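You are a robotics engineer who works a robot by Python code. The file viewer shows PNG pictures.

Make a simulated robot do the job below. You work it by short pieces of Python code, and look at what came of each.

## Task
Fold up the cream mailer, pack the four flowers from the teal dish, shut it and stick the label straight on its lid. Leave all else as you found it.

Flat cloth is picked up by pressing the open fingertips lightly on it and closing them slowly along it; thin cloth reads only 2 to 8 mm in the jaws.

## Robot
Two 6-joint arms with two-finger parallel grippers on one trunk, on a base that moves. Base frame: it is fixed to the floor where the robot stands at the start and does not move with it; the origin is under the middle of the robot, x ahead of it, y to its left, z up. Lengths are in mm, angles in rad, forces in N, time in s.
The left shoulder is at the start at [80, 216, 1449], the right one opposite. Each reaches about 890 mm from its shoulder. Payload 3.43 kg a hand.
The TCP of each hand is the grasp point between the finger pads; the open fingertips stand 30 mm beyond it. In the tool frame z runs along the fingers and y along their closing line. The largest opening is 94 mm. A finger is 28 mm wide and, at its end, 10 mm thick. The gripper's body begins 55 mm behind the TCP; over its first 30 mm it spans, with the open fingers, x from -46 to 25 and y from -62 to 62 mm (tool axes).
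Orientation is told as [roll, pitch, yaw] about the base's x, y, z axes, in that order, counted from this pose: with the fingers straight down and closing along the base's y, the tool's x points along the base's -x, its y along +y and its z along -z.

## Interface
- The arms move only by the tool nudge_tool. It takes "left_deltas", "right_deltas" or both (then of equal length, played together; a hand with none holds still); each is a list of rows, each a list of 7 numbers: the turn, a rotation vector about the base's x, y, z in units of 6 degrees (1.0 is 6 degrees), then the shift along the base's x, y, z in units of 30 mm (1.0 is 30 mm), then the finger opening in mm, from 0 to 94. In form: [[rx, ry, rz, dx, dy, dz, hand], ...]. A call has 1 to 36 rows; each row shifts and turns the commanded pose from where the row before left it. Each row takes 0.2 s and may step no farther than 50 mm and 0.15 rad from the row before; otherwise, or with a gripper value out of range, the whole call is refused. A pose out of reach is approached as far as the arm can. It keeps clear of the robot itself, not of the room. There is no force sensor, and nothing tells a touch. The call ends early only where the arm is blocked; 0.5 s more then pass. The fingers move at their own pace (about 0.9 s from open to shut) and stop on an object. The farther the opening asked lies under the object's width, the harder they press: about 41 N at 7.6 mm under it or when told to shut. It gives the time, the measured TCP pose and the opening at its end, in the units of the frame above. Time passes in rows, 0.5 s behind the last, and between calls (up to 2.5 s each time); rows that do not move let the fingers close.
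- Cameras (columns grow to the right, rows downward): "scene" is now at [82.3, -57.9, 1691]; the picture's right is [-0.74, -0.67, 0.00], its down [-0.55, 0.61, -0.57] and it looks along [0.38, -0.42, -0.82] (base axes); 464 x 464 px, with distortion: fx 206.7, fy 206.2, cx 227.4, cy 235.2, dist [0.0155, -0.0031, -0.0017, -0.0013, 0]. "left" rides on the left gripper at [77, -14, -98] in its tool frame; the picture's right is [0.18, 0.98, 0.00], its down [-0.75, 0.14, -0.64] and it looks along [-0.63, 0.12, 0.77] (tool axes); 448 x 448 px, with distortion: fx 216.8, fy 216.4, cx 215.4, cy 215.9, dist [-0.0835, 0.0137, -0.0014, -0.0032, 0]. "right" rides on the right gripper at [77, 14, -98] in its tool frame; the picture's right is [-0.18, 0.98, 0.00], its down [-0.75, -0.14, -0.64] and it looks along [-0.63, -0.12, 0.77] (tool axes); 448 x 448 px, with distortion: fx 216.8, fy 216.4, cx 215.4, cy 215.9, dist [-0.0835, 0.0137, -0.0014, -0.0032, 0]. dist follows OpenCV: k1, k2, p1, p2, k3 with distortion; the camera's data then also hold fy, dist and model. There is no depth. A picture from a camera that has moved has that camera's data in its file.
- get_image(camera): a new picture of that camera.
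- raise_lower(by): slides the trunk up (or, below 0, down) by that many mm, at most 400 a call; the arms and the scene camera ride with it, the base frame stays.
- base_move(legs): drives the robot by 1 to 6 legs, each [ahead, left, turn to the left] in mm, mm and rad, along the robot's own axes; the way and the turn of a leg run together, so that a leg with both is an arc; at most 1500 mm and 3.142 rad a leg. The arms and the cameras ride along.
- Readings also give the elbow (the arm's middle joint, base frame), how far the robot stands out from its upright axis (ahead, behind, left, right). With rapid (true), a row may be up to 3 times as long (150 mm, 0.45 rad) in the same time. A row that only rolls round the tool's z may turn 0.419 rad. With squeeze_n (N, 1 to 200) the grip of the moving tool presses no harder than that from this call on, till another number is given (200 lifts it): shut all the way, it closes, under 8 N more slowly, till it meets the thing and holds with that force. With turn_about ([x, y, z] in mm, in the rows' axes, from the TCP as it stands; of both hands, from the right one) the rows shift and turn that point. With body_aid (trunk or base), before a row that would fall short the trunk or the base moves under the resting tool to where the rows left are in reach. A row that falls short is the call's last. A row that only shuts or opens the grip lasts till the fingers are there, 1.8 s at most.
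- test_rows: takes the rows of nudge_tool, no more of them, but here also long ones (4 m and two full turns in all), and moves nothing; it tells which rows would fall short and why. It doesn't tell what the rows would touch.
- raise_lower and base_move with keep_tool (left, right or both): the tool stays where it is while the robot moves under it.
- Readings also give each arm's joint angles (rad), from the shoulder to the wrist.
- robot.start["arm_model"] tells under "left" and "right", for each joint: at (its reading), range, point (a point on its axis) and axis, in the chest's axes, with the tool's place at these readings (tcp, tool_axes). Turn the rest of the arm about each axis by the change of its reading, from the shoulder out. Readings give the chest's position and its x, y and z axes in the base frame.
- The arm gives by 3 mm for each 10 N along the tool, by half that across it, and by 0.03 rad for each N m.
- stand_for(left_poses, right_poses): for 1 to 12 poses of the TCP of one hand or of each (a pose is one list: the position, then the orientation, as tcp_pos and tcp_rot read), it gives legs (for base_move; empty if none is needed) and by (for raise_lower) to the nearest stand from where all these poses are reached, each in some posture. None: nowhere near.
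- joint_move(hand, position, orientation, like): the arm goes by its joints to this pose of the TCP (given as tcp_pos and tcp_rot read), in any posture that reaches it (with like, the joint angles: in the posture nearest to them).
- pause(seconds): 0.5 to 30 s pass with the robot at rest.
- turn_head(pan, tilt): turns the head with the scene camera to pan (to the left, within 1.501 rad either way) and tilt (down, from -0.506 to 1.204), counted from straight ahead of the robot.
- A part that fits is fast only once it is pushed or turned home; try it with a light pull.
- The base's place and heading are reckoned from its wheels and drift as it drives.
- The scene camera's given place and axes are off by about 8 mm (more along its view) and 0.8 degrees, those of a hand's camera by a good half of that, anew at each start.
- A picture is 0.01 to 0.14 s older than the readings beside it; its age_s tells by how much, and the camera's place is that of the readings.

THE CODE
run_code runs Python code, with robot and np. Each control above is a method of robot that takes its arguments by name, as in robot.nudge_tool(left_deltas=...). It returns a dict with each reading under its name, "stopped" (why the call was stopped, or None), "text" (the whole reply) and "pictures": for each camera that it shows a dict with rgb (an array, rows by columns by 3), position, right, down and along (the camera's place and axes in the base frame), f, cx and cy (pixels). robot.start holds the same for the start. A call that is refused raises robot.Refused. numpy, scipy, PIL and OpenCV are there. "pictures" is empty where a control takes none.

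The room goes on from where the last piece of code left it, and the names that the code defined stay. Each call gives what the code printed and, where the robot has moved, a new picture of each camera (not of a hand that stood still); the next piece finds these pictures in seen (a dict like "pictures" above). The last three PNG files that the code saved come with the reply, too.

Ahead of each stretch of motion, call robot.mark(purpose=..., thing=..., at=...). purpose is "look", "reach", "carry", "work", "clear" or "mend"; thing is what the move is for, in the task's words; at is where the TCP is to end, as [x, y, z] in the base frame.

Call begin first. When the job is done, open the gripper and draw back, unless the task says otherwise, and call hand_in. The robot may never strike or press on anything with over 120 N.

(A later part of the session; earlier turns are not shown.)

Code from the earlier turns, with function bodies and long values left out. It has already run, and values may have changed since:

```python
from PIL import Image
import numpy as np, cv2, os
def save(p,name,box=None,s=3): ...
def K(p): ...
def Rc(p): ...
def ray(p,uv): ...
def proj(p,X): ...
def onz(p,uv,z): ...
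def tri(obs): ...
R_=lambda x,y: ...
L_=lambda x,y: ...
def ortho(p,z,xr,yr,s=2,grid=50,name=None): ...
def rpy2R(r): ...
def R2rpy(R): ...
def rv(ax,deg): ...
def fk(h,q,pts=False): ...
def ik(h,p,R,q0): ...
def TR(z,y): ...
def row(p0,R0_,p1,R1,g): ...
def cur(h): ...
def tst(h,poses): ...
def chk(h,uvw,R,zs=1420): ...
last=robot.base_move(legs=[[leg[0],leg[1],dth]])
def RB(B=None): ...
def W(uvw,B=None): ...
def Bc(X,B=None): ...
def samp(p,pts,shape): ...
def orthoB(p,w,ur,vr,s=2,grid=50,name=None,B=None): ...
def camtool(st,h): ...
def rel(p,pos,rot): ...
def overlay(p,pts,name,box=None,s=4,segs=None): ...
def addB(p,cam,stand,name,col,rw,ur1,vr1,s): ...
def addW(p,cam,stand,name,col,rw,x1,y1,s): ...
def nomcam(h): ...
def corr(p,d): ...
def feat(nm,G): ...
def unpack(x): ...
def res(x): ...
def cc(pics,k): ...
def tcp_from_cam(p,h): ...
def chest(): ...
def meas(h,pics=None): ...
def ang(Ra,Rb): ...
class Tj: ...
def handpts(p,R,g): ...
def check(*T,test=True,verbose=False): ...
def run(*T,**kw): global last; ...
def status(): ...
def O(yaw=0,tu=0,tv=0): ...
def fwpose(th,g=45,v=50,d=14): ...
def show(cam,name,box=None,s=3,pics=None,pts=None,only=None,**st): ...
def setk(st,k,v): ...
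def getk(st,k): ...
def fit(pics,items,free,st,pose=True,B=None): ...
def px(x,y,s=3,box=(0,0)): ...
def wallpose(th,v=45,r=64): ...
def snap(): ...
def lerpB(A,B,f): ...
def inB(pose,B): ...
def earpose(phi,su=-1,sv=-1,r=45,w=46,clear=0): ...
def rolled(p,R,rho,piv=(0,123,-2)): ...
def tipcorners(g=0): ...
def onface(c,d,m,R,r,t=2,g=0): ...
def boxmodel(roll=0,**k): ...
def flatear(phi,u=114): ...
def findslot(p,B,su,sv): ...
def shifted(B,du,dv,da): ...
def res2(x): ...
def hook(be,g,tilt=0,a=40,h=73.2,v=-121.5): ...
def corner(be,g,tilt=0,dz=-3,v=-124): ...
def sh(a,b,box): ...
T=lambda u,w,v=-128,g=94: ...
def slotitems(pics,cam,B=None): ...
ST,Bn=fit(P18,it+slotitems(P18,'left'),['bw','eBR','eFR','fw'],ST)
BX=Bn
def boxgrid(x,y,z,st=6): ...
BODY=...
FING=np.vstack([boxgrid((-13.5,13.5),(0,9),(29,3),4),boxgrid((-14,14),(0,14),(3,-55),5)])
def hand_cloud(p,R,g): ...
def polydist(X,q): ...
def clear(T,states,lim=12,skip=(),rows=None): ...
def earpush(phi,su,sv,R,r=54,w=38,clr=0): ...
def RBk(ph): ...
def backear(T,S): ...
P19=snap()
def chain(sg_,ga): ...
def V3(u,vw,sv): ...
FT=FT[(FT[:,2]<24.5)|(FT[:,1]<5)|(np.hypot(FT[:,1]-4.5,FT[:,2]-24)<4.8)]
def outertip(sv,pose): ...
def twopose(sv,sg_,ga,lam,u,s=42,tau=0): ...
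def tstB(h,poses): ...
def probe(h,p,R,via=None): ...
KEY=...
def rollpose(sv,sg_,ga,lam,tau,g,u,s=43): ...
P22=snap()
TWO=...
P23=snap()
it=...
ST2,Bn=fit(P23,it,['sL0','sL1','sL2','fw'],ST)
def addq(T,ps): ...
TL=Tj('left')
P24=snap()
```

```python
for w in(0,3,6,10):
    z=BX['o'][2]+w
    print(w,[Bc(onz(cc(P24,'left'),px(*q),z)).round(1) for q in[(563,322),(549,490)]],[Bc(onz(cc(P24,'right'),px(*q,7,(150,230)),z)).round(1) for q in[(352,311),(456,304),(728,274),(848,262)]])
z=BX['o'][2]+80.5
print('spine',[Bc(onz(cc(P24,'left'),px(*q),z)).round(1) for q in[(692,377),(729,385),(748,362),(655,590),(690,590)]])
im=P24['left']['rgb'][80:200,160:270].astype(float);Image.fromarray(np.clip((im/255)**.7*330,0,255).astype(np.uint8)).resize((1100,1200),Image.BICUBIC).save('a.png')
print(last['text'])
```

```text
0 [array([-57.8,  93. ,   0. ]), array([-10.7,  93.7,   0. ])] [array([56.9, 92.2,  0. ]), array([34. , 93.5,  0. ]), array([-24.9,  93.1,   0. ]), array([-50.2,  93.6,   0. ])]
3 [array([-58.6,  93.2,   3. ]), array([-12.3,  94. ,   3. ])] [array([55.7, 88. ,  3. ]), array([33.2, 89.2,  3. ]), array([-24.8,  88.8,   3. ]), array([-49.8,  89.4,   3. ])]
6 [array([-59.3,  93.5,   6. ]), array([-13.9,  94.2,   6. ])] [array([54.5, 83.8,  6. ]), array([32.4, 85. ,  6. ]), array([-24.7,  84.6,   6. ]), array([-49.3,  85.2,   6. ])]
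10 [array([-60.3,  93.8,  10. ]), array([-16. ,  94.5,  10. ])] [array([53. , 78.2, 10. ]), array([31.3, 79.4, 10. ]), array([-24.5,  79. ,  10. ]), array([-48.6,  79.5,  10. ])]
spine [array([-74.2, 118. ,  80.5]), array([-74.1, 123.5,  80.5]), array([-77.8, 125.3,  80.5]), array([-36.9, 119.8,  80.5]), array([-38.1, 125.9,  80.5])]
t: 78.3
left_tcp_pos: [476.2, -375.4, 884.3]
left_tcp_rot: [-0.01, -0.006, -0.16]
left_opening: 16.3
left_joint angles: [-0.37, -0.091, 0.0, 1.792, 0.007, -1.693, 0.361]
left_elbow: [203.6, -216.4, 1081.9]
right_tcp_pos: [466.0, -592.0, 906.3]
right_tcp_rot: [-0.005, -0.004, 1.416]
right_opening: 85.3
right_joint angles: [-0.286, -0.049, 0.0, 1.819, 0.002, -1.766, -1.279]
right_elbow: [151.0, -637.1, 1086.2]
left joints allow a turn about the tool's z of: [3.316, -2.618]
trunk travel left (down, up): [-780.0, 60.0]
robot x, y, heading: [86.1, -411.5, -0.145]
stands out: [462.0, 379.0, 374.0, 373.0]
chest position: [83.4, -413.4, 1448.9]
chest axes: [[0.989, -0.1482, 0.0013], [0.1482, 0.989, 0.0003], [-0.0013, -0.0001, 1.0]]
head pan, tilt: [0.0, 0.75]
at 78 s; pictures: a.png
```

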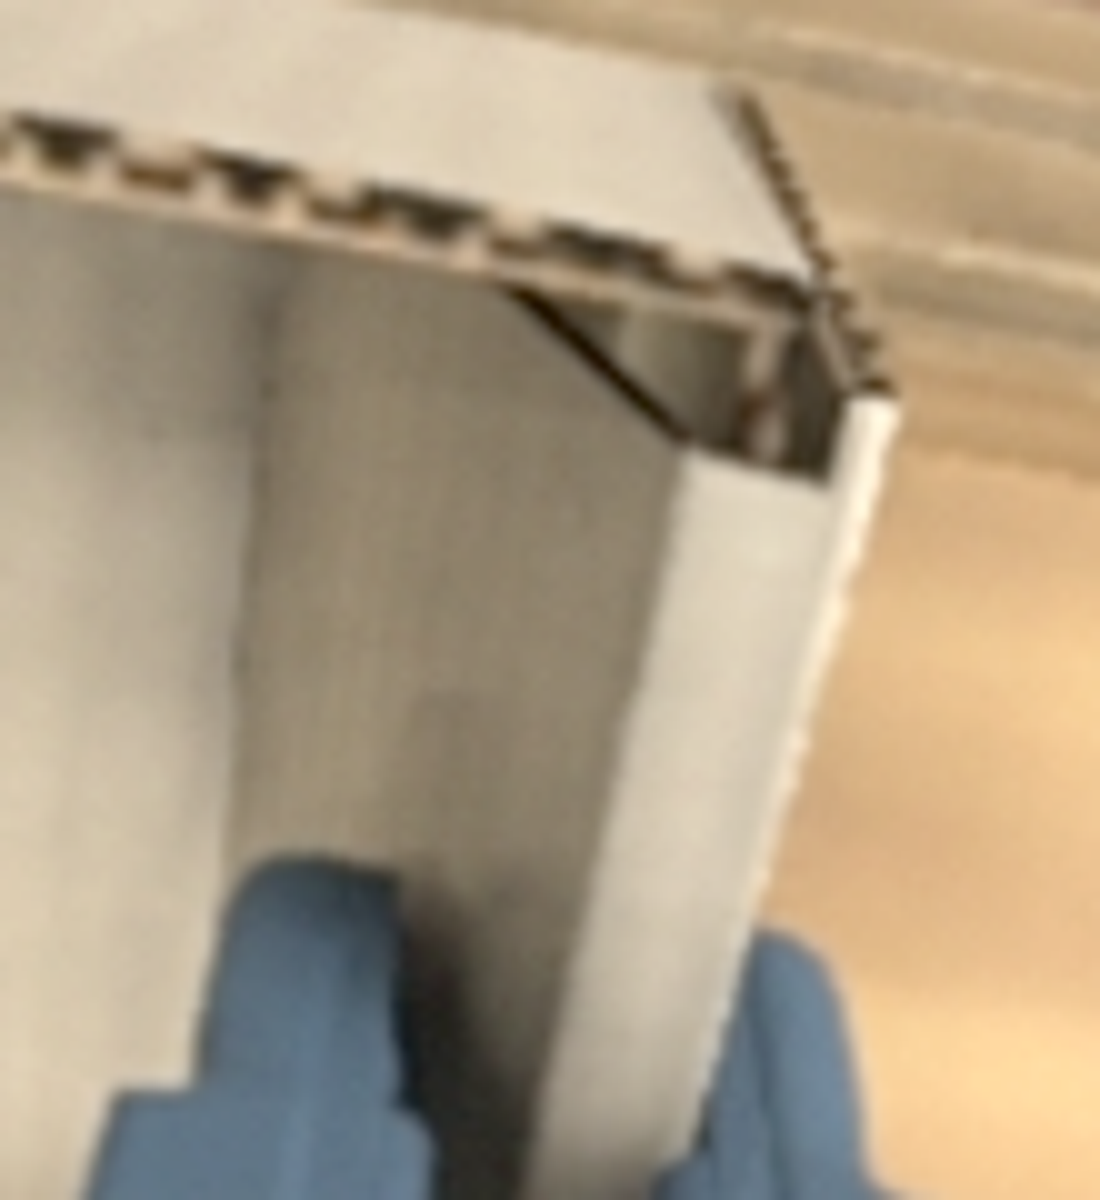

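```python
import inspect
P25=snap()
status()
print(ST)
print(BX)
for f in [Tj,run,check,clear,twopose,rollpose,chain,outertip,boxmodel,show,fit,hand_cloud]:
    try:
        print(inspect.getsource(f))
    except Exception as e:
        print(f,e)
print(KEY);print(TWO)
```

```text
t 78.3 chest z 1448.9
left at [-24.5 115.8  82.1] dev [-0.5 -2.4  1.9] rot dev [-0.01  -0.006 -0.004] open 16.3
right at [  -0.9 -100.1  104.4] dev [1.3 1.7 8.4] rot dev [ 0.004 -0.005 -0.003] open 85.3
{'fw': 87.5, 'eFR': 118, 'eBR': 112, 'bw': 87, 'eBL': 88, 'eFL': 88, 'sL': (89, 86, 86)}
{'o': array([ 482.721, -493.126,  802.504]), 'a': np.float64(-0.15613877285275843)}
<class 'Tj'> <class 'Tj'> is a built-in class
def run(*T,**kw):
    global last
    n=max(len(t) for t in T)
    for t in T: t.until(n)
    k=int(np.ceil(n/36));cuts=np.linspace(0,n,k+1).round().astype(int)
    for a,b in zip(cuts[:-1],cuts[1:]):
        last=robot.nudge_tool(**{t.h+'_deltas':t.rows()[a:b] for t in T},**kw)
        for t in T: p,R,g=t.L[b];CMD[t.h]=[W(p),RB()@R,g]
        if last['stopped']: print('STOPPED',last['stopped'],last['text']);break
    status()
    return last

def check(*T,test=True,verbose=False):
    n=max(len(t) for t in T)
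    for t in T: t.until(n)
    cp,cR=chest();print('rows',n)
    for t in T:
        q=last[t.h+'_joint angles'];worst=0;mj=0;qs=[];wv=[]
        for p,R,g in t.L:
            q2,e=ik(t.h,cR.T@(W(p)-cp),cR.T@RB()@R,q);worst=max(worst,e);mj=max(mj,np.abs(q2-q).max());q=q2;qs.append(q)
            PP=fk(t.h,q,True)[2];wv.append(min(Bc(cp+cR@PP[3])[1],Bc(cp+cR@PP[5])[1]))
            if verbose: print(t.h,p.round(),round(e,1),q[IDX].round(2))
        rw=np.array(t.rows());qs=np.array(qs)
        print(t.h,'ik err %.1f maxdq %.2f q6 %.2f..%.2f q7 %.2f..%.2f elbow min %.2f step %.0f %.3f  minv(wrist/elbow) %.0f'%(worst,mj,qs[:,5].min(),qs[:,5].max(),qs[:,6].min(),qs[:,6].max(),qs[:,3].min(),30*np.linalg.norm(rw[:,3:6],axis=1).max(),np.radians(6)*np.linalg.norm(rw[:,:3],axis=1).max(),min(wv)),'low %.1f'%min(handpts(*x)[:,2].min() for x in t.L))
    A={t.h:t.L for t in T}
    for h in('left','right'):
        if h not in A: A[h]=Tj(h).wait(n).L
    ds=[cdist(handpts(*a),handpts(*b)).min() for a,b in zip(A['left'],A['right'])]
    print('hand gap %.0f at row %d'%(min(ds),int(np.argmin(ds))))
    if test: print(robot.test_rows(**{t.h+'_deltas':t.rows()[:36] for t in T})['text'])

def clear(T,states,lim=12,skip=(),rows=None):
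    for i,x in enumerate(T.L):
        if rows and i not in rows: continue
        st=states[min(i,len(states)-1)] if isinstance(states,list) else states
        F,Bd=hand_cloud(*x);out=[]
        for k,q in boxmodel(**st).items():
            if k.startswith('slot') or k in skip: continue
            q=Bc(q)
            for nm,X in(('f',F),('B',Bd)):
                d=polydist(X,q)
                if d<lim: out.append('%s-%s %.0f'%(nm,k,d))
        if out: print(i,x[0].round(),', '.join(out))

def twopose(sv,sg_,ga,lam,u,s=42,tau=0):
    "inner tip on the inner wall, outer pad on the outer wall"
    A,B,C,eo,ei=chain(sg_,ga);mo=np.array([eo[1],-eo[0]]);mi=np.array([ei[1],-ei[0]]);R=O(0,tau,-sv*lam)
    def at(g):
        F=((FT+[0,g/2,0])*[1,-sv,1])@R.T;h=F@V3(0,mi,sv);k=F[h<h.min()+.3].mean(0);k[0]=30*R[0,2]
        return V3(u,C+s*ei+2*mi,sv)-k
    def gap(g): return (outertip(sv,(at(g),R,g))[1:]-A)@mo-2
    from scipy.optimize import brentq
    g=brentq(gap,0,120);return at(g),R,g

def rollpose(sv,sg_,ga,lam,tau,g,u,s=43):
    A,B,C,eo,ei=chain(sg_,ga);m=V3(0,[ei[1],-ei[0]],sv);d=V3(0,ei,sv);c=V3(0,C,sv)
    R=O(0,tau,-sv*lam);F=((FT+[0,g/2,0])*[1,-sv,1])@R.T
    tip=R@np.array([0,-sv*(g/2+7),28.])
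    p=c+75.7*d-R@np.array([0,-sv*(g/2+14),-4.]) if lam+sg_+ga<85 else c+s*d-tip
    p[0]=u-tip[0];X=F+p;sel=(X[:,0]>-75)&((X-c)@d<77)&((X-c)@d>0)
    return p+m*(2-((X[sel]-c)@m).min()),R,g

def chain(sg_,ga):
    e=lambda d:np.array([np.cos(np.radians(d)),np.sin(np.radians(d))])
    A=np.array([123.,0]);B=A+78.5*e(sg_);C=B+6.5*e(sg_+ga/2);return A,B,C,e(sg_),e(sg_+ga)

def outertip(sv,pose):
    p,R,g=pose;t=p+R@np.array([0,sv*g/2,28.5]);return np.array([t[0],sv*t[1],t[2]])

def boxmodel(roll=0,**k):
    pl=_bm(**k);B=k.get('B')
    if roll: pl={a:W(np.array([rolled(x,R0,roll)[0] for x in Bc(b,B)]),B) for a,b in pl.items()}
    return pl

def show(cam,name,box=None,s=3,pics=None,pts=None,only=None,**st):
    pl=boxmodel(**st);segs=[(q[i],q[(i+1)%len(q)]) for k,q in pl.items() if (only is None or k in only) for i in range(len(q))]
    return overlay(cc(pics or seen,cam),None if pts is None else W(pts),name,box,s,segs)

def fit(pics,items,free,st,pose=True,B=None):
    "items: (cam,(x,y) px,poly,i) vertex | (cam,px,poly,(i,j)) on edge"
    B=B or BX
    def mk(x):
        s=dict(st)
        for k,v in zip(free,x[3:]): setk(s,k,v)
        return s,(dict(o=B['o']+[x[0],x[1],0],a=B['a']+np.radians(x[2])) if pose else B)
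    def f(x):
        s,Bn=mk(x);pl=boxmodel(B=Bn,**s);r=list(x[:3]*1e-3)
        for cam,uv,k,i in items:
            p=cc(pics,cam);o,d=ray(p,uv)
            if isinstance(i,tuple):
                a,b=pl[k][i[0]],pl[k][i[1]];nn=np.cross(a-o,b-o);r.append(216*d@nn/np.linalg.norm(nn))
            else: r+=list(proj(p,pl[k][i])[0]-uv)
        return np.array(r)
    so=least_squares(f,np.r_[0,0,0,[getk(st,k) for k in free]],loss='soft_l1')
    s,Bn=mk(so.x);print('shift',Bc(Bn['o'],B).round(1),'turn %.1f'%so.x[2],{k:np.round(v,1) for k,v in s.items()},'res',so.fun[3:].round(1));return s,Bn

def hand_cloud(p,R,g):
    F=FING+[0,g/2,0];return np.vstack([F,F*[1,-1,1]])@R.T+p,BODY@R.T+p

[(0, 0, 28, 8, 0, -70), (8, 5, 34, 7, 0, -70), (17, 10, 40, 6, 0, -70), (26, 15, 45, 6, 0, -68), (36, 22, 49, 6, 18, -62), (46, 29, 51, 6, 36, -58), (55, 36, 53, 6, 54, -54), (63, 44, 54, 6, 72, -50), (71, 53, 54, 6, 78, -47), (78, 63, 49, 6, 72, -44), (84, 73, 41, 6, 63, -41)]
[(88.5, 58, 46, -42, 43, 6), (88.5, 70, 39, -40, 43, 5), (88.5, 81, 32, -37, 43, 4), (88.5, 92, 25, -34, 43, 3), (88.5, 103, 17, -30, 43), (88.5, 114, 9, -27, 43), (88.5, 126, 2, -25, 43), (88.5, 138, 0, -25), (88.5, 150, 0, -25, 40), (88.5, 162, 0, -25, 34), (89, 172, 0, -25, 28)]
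at 78 s; pictures: none, as the robot has not moved
```

```python
print(FT.shape,FING.shape,BODY.shape)
save(P25['scene'],'a.png',None,2);save(P25['left'],'b.png',None,2);save(P25['right'],'c.png',None,2)
```

```text
(832, 3) (298, 3) (1896, 3)
at 78 s; pictures: a.png, b.png, c.png
```

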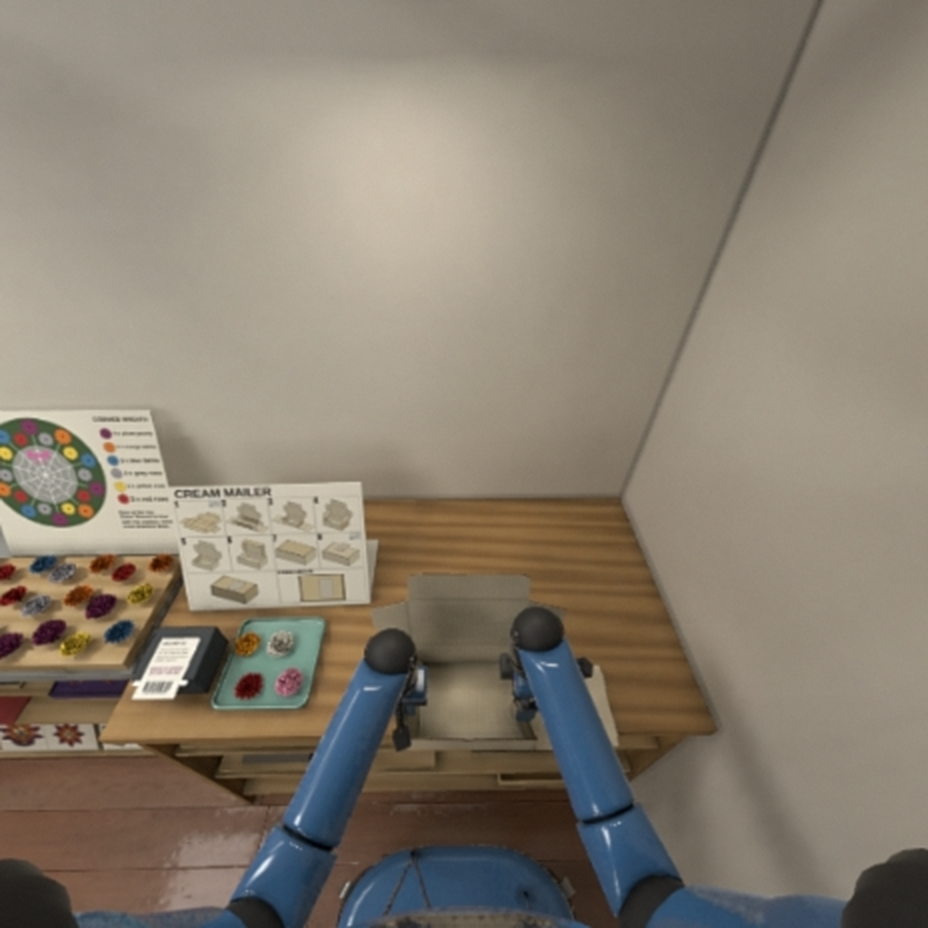

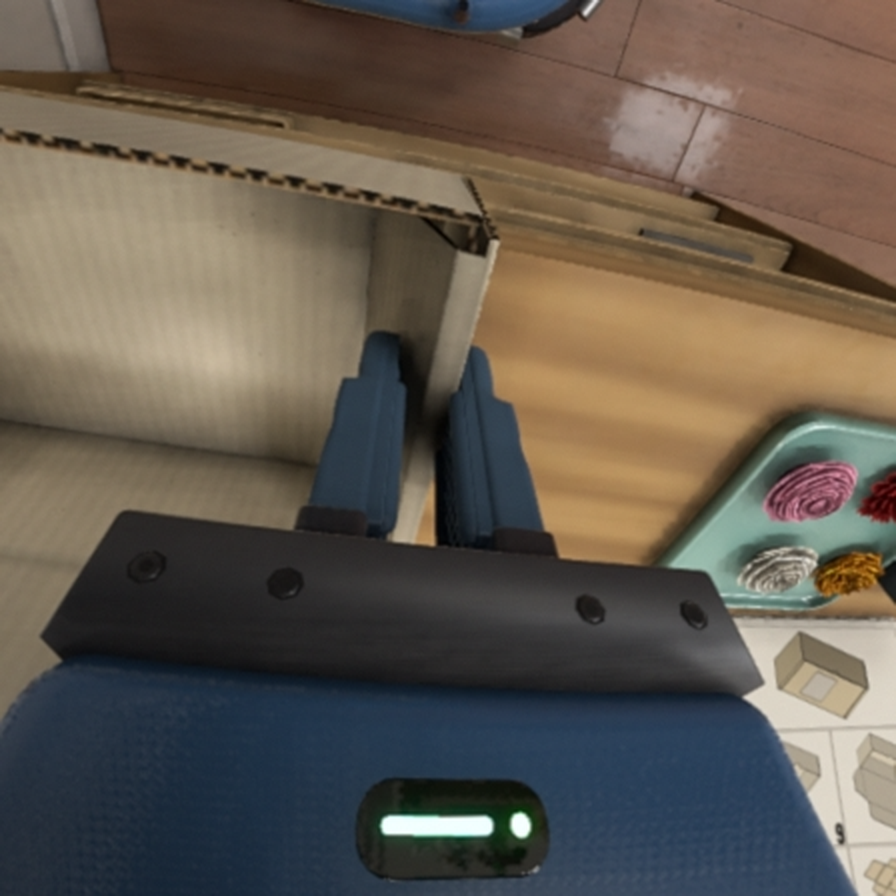

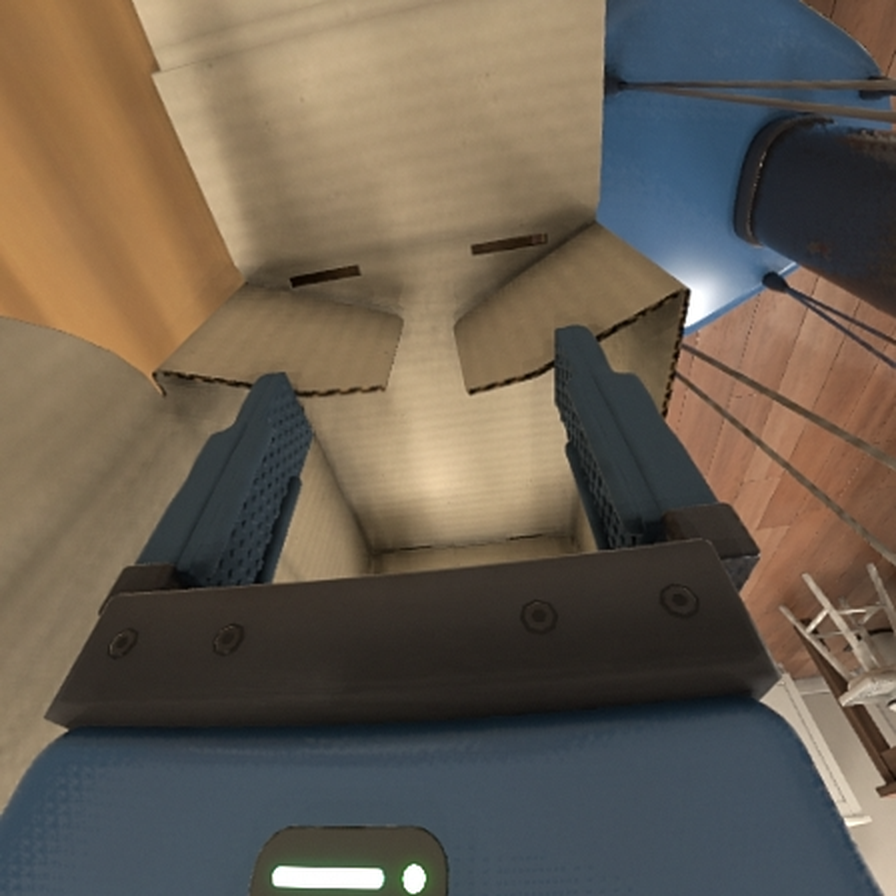

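```python
save(P25['left'],'a.png',(140,70,280,270),6);save(P25['right'],'b.png',(170,245,310,300),8)
show('left','c.png',(140,70,280,270),6,pics=P25,only=['iL','oL','eFL','fw','slot1L','slot-1L','base'],**dict(ST,sL=(89,81,81)))
```

```text
at 78 s; pictures: a.png, b.png, c.png
```

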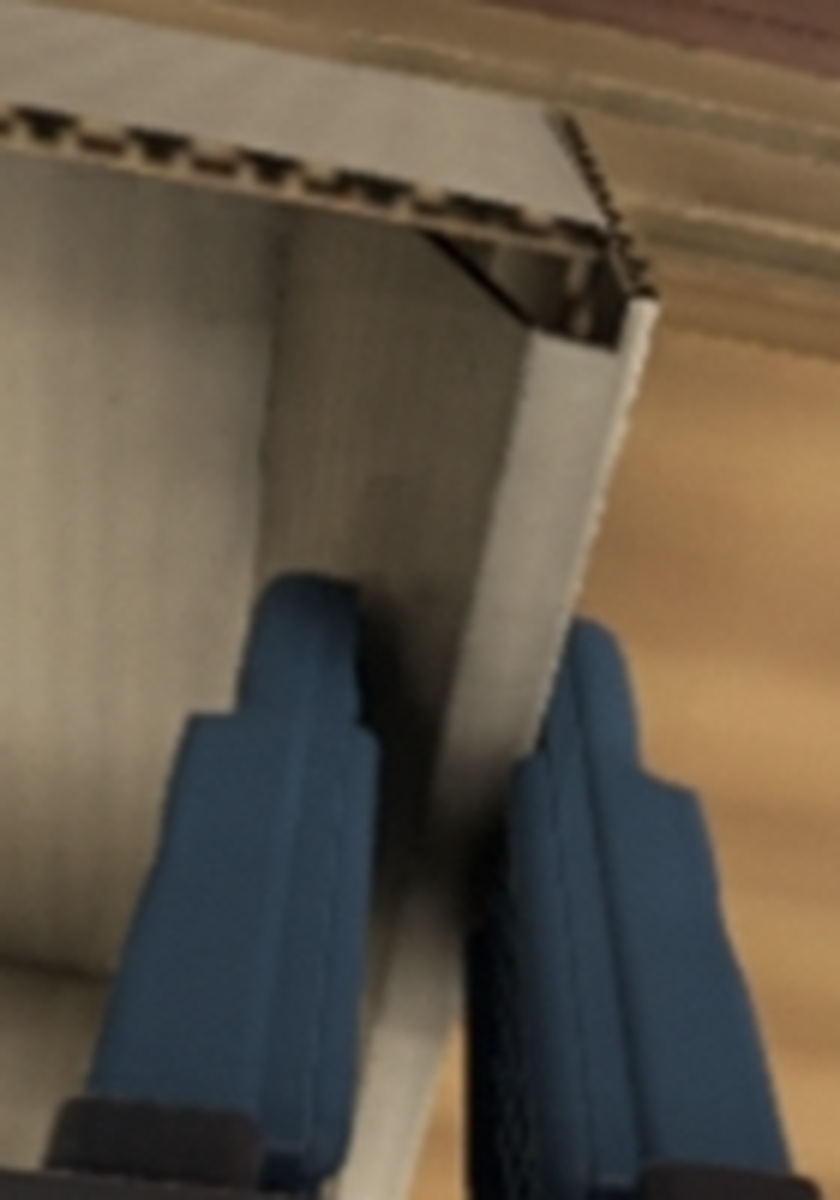

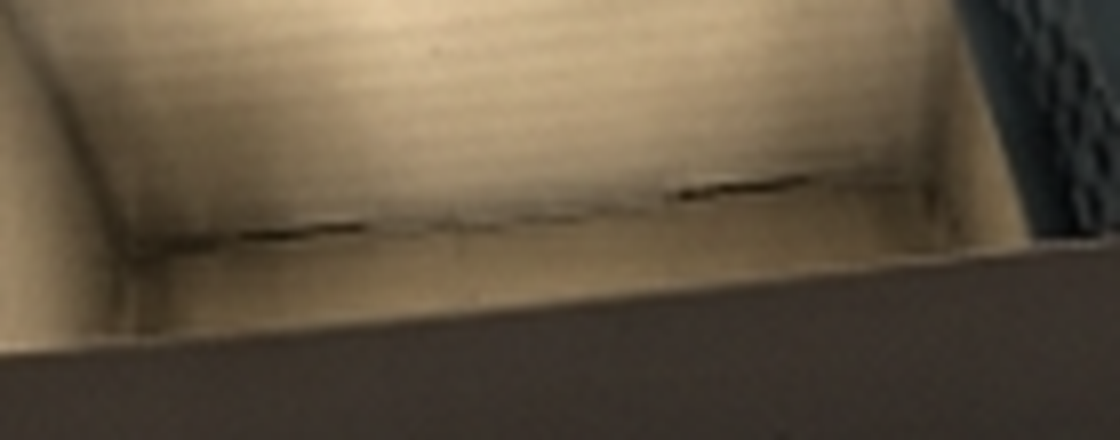

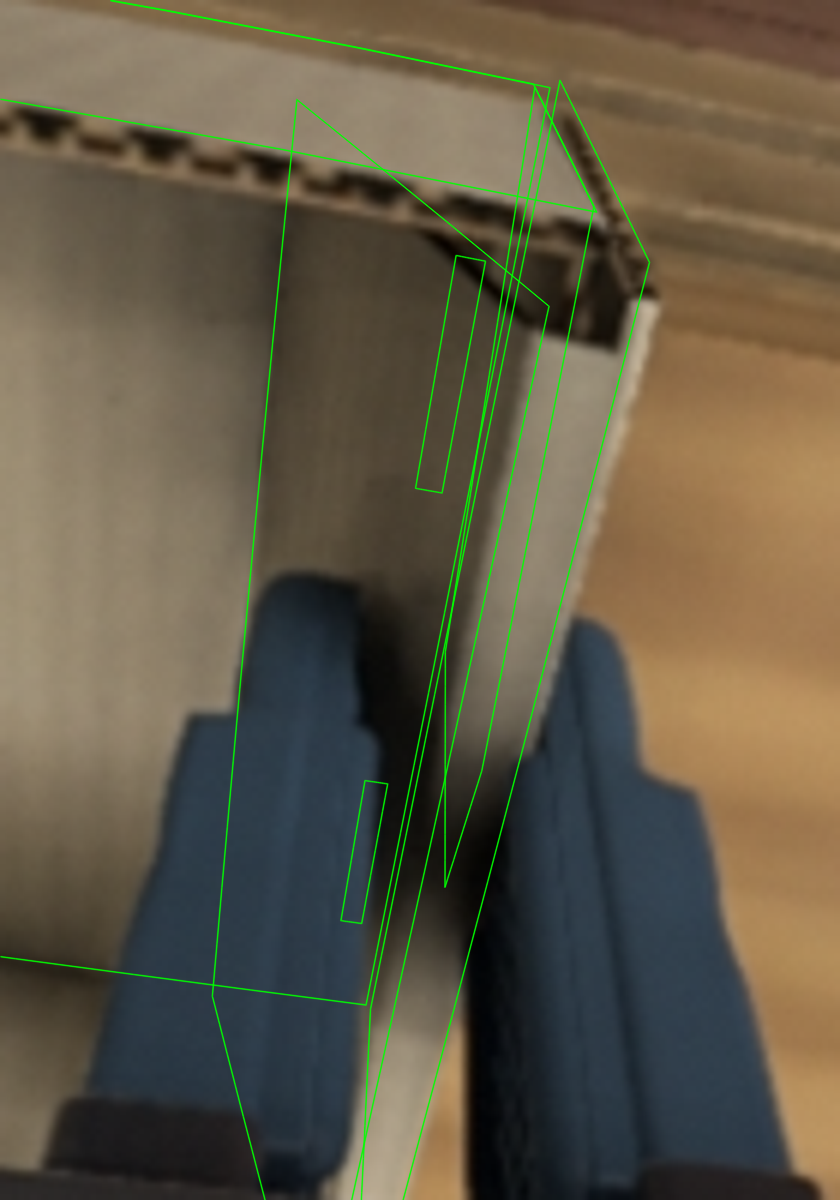

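```python
L=Tj('left')
for v,w,g in[(117.5,81,23),(115,70,28),(113.3,59,32),(111.3,48,36),(109.8,38.5,39),(112,38,33),(115,37,26),(117.5,36,19),(119.3,35.5,13),(119.8,35,6)]:
    L.add(np.array([-24.,v,w]),O(0),g)
L.wait(2)
check(L)
clear(L,dict(ST,sL=(89,81,81)),lim=8,skip=('iL','oL','eFL','eBL'))
robot.mark(purpose='work',thing='left inner wall of the cream mailer',at=W(L.p).tolist())
r=run(L);print(r['text'][:1500])
P26=snap()
save(P26['left'],'a.png',(120,50,300,270),5);save(P26['right'],'b.png',(170,245,310,300),8)
```

```text
rows 12
left ik err 0.0 maxdq 0.04 q6 -1.70..-1.55 q7 0.36..0.39 elbow min 1.63 step 11 0.000  minv(wrist/elbow) 110 low 5.0
hand gap 107 at row 4
every row is in reach
8 [-24. 118.  36.] f-base 7
9 [-24. 119.  36.] f-base 6
10 [-24. 120.  35.] f-base 6
11 [-24. 120.  35.] f-base 6
12 [-24. 120.  35.] f-base 6
t 80.8 chest z 1449.0
left at [-25.1 118.9  39.1] dev [-1.1 -0.9  4.1] rot dev [-0.    -0.004 -0.002] open 13.0
right at [  -0.8 -100.7  104.7] dev [1.4 1.  8.7] rot dev [ 0.001 -0.004 -0.004] open 85.5
t: 80.8
left_tcp_pos: [476.4, -372.1, 841.1]
left_tcp_rot: [0.0, -0.004, -0.158]
left_opening: 13.0
left_joint angles: [-0.368, -0.082, 0.0, 1.648, -0.002, -1.564, 0.36]
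left_elbow: [201.5, -216.7, 1082.7]
right_tcp_pos: [466.8, -593.0, 906.5]
right_tcp_rot: [-0.004, -0.001, 1.415]
right_opening: 85.5
right_joint angles: [-0.284, -0.047, 0.0, 1.817, 0.0, -1.768, -1.279]
right_elbow: [153.7, -635.6, 1084.5]
left joints allow a turn about the tool's z of: [3.316, -2.618]
trunk travel left (down, up): [-780.0, 60.0]
robot x, y, heading: [86.1, -411.4, -0.145]
stands out: [462.0, 379.0, 374.0, 373.0]
chest position: [81.7, -412.6, 1449.0]
chest axes: [[0.989, -0.1478, 0.0019], [0.1478, 0.989, -0.0001], [-0.0019, 0.0004, 1.0]]
head pan, tilt: [-0.002, 0.75]
at 81 s; pictures: scene, left, a.png, b.png
```

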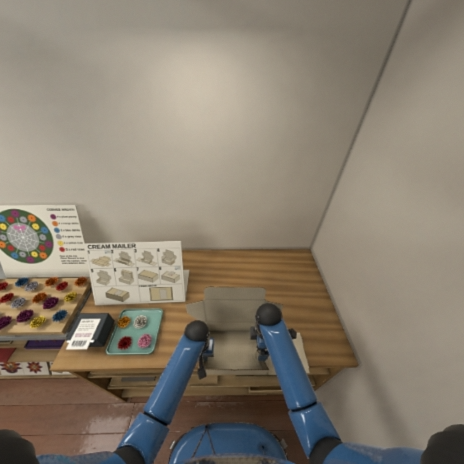

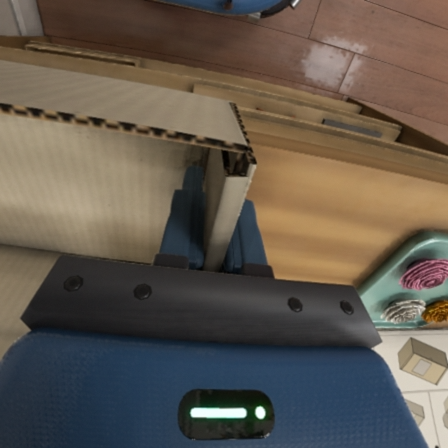

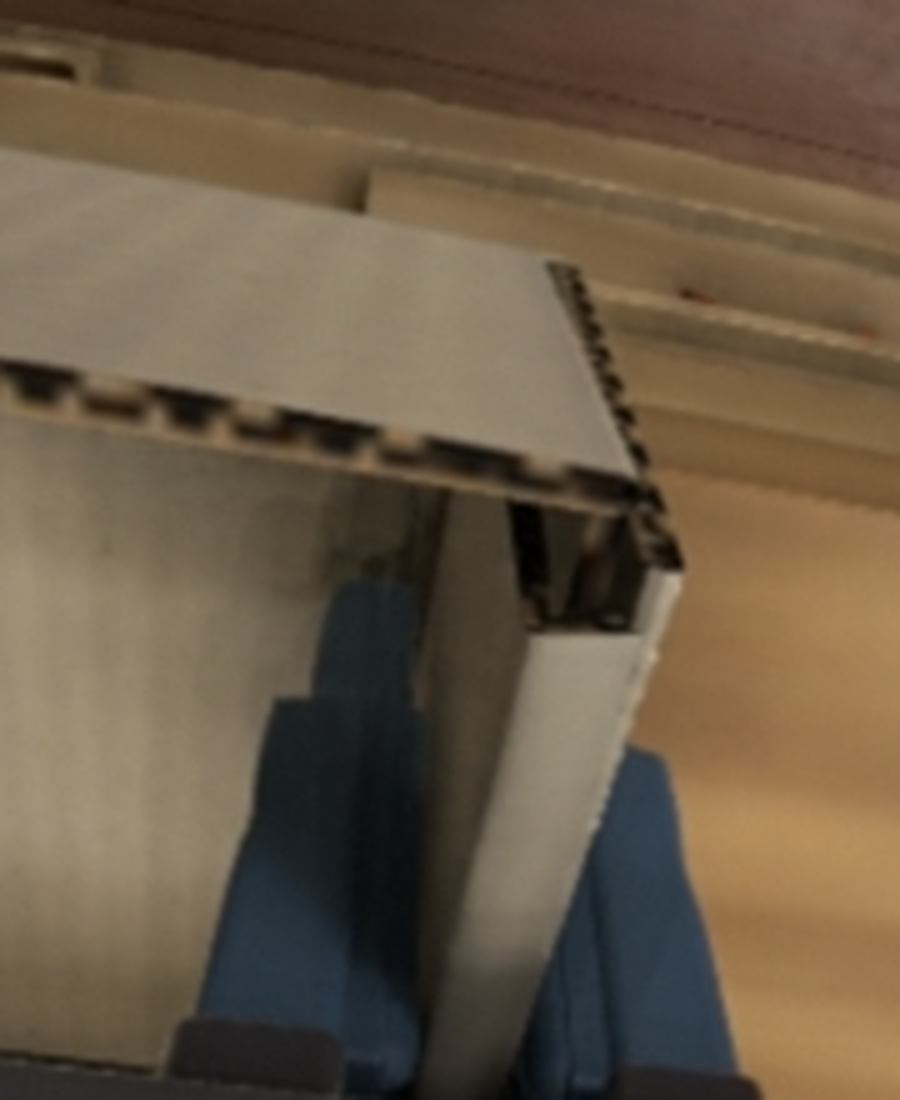

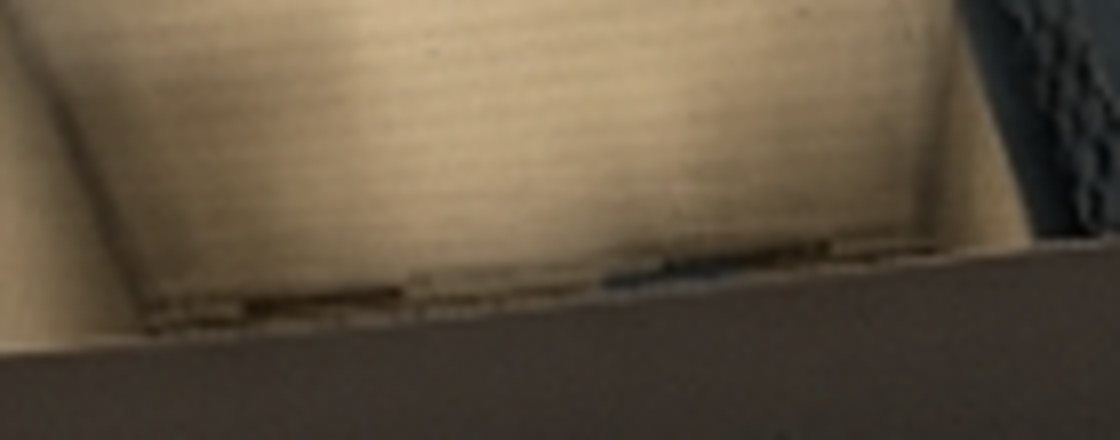

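```python
c=cc(P26,'right')
for xy in[(245,303),(405,292),(690,258),(830,247),(150,303),(150,326),(500,296),(500,275),(640,280)]:
    print(xy,Bc(onz(c,px(*xy,8,(170,245)),W([0,0,0])[2])).round(1))
c=cc(P25,'right')
for xy in[(240,238),(365,226),(675,195),(810,178),(150,250),(500,222)]:
    print('old',xy,Bc(onz(c,px(*xy,8,(170,245)),W([0,0,0])[2])).round(1))
c=cc(P26,'left')
for xy in[(445,490),(420,640),(400,490),(330,490),(260,520)]:
    print('L',xy,Bc(onz(c,px(*xy,5,(120,50)),W([0,0,0])[2])).round(1))
ST['sL']=(89,90,91)
show('left','c.png',(170,125,270,225),10,pics=P26,only=['iL','oL','eFL','fw','slot1L','slot-1L','base'],**ST)
ims=[robot.get_image(camera='left')['pictures']['left']['rgb'].astype(float) for i in range(6)]
im=np.mean(ims,0);save((255*np.clip((im-20)/130,0,1)).astype(np.uint8),'a.png',(170,125,270,225),10)
ims=[robot.get_image(camera='right')['pictures']['right']['rgb'].astype(float) for i in range(6)]
im=np.mean(ims,0);save((255*np.clip((im-20)/150,0,1)).astype(np.uint8),'b.png',(180,262,295,295),10)
```

```text
(245, 303) [ 61.  114.3   0. ]
(405, 292) [ 28.8 115.9   0. ]
(690, 258) [-27.7 114.5   0. ]
(830, 247) [-54.8 116.    0. ]
(150, 303) [ 79.8 111.2   0. ]
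(150, 326) [ 82.  119.3   0. ]
(500, 296) [ 10.4 120.7   0. ]
(500, 275) [  9.5 113.4   0. ]
(640, 280) [-17.5 120.2   0. ]
old (240, 238) [57.5 92.9  0. ]
old (365, 226) [33.2 93.1  0. ]
old (675, 195) [-25.4  93.7   0. ]
old (810, 178) [-50.4  93.2   0. ]
old (150, 250) [75.6 94.   0. ]
old (500, 222) [ 7.9 96.3  0. ]
L (445, 490) [-46.9 115.6   0. ]
L (420, 640) [-24.4 115.7   0. ]
L (400, 490) [-45.8 109.9   0. ]
L (330, 490) [-44.3 101.1   0. ]
L (260, 520) [-38.6  92.4   0. ]
at 81 s; pictures: c.png, a.png, b.png
```

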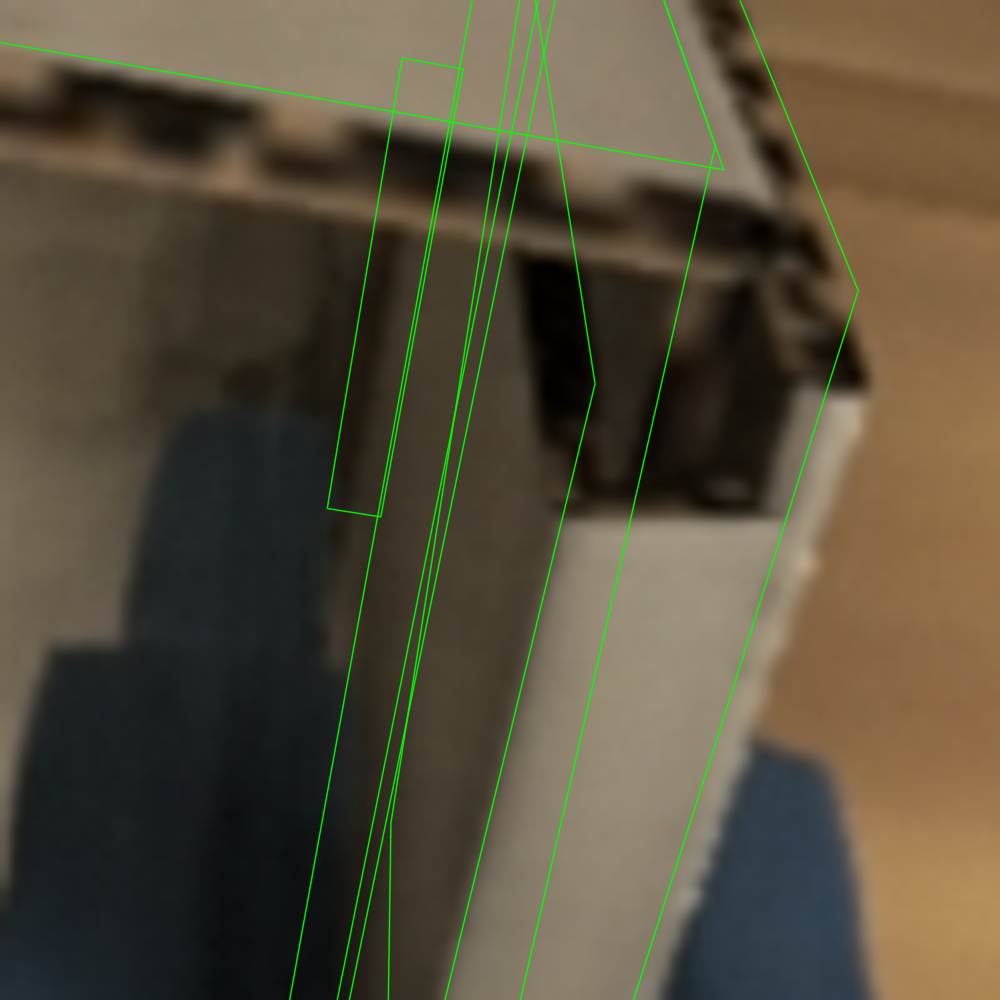

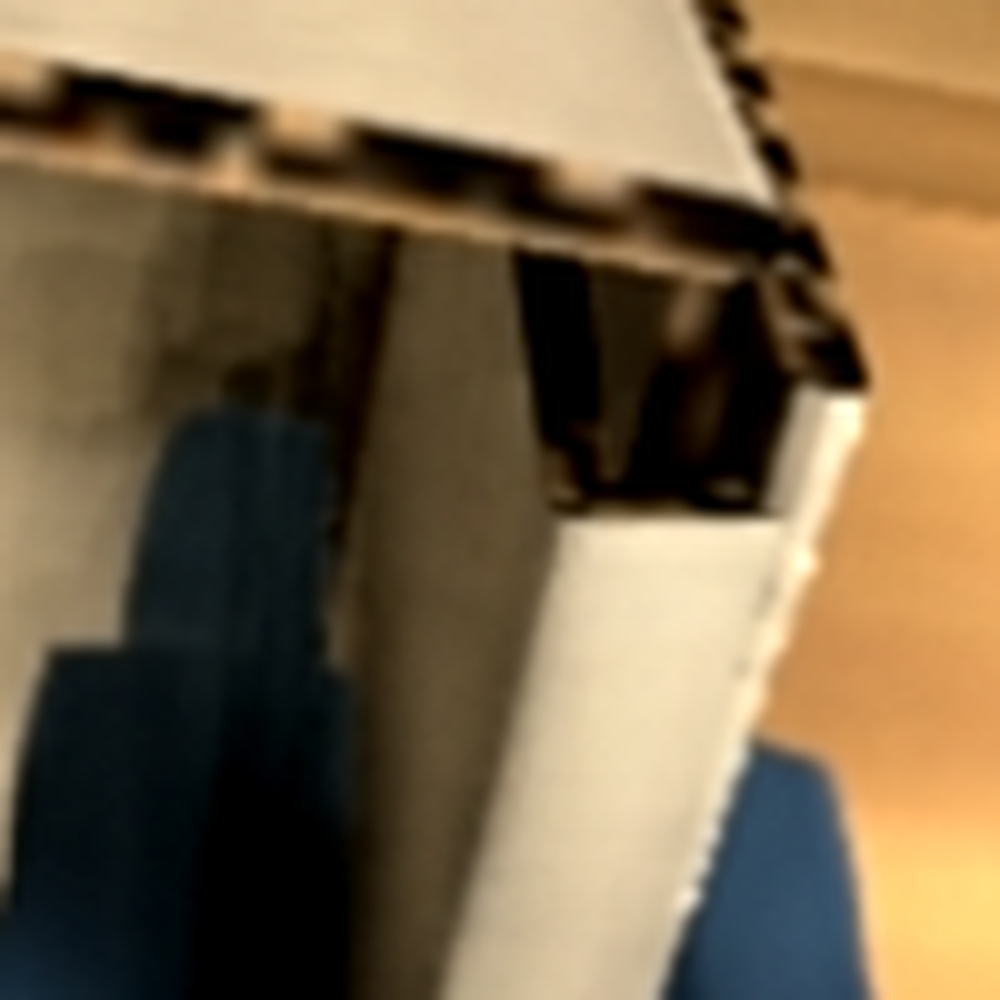

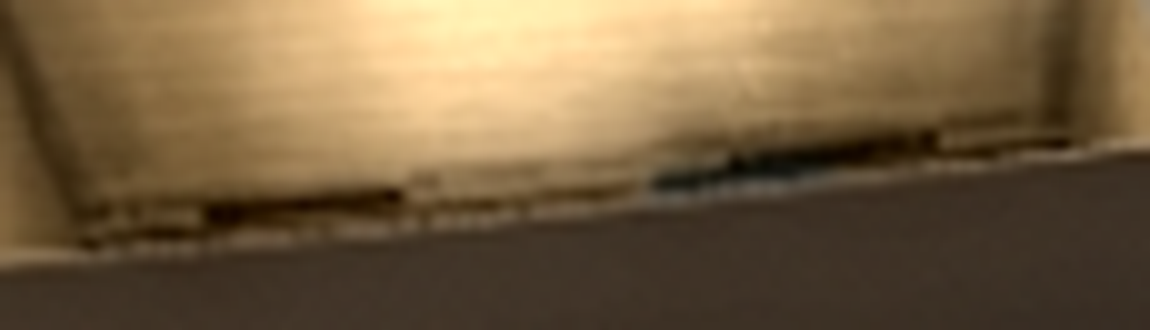

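```python
L=Tj('left')
for v,w,g in[(119.8,32,9.2),(119.8,28,9.2),(119.8,24,9.2)]:
    L.add(np.array([-24.,v,w]),O(0),g)
robot.mark(purpose='work',thing='left inner wall of the cream mailer, top pressed down',at=W([-24,119.8,34]).tolist())
r=run(L);print(r['text'][:300])
def avg(cam,n=4):
    ps=[robot.get_image(camera=cam)['pictures'][cam] for i in range(n)]
    p=dict(ps[-1]);p['rgb']=np.mean([q['rgb'].astype(float) for q in ps],0).round().astype(np.uint8);return p
def snap2(n=4): return {k:avg(k,n) for k in('scene','left','right')}
def bright(p,lo=15,hi=160): return (255*np.clip((p['rgb'].astype(float)-lo)/(hi-lo),0,1)).astype(np.uint8)
P27=snap2()
save(bright(P27['left']),'a.png',(170,125,270,225),10);save(bright(P27['right']),'b.png',(180,262,295,295),10)
```

```text
t 81.8 chest z 1447.9
left at [-24.3 118.4  35.1] dev [-0.3 -1.4 11.1] rot dev [-0.002 -0.016  0.   ] open 13.5
right at [  -0.5 -101.2  103.9] dev [1.7 0.5 7.9] rot dev [ 0.002 -0.004 -0.004] open 85.9
t: 81.8
left_tcp_pos: [477.0, -372.6, 837.9]
left_tcp_rot: [-0.002, -0.016, -0.156]
left_opening: 13.5
left_joint angles: [-0.367, -0.084, 0.0, 1.637, -0.002, -1.541, 0.356]
left_elbow: [201.2, -218.5, 1083.8]
right_tcp_pos: [466.7, -593.1, 906.5]
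right_tcp_rot: [-0.004, -0.002, 1.415]
right_opening
at 82 s; pictures: scene, left, a.png, b.png
```

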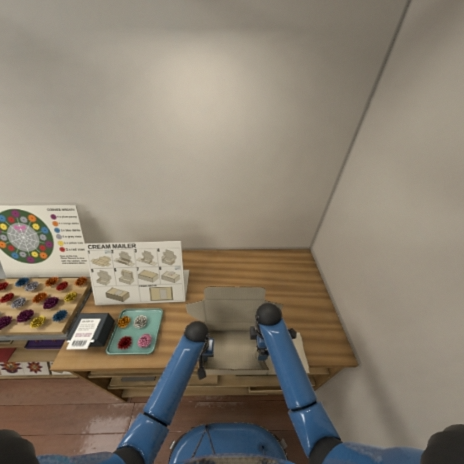

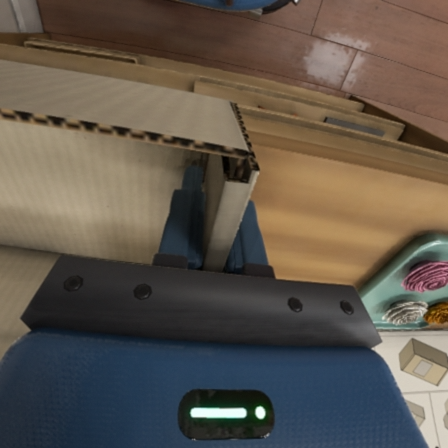

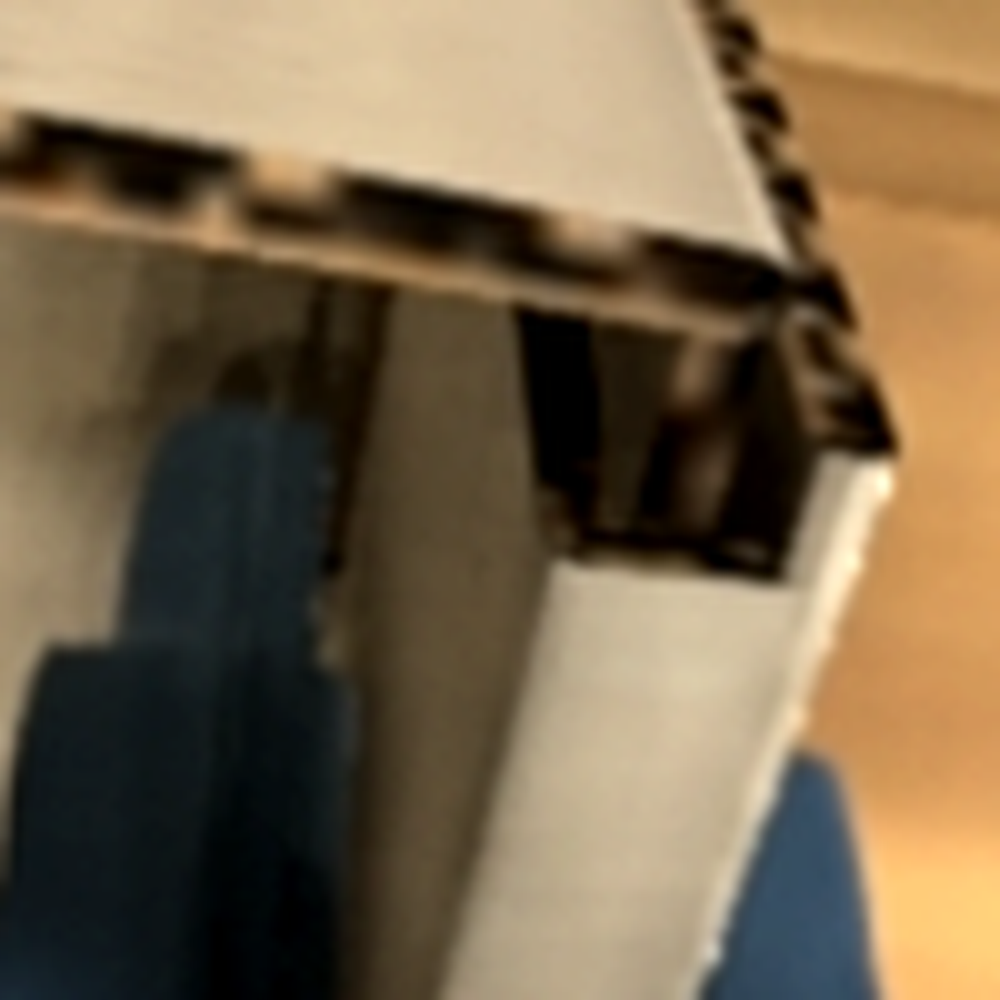

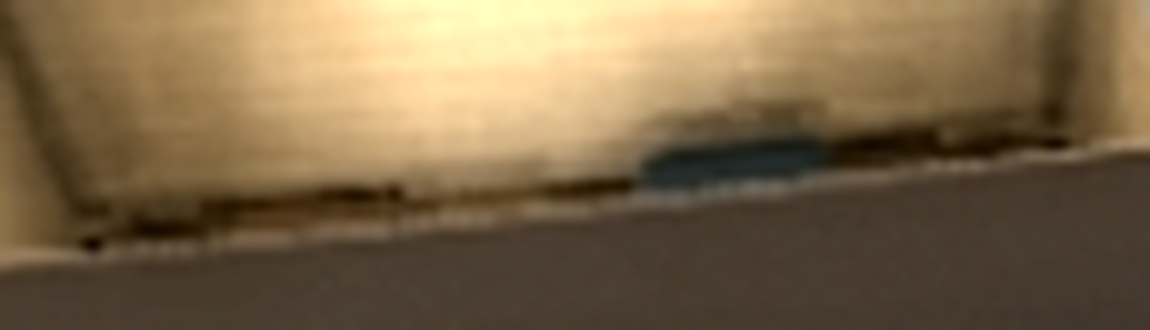

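```python
print(r['text'][300:])
def onu(c,uv,u,ax=0):
    o,d=ray(c,uv);a=Bc(o);b=Bc(o+d)-a;return a+b*(u-a[ax])/b[ax]
for P,pts in((P26,[(565,517),(780,517),(795,395),(865,395),(0,140),(740,285)]),(P27,[(555,562),(790,585),(815,452),(893,458),(0,207),(740,345)])):
    c=cc(P,'left')
    for xy,u in zip(pts,(-75,-75,-78.5,-78.5,-80,-80)): print(xy,onu(c,px(*xy,10,(170,125)),u).round(1))
```

```text
: 85.9
right_joint angles: [-0.283, -0.045, 0.0, 1.812, 0.0, -1.766, -1.279]
right_elbow: [153.7, -634.3, 1085.6]
left joints allow a turn about the tool's z of: [3.316, -2.618]
trunk travel left (down, up): [-780.0, 60.0]
robot x, y, heading: [86.1, -411.4, -0.145]
stands out: [461.0, 379.0, 374.0, 373.0]
chest position: [81.0, -413.5, 1447.9]
chest axes: [[0.989, -0.1476, 0.003], [0.1476, 0.989, 0.0003], [-0.003, 0.0002, 1.0]]
head pan, tilt: [-0.002, 0.75]
(565, 517) [-75.  116.9  84.6]
(780, 517) [-75.  123.   82.7]
(795, 395) [-78.5 122.5  82.5]
(865, 395) [-78.5 124.5  81.8]
(0, 140) [-80.  101.1  78.5]
(740, 285) [-80.  120.9  79.6]
(555, 562) [-75.  115.   83.3]
(790, 585) [-75.  121.   82.6]
(815, 452) [-78.5 120.6  82.3]
(893, 458) [-78.5 122.6  81.9]
(0, 207) [-80.  101.   79.8]
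(740, 345) [-80.  118.6  80.5]
at 82 s; pictures: none, as the robot has not moved
```

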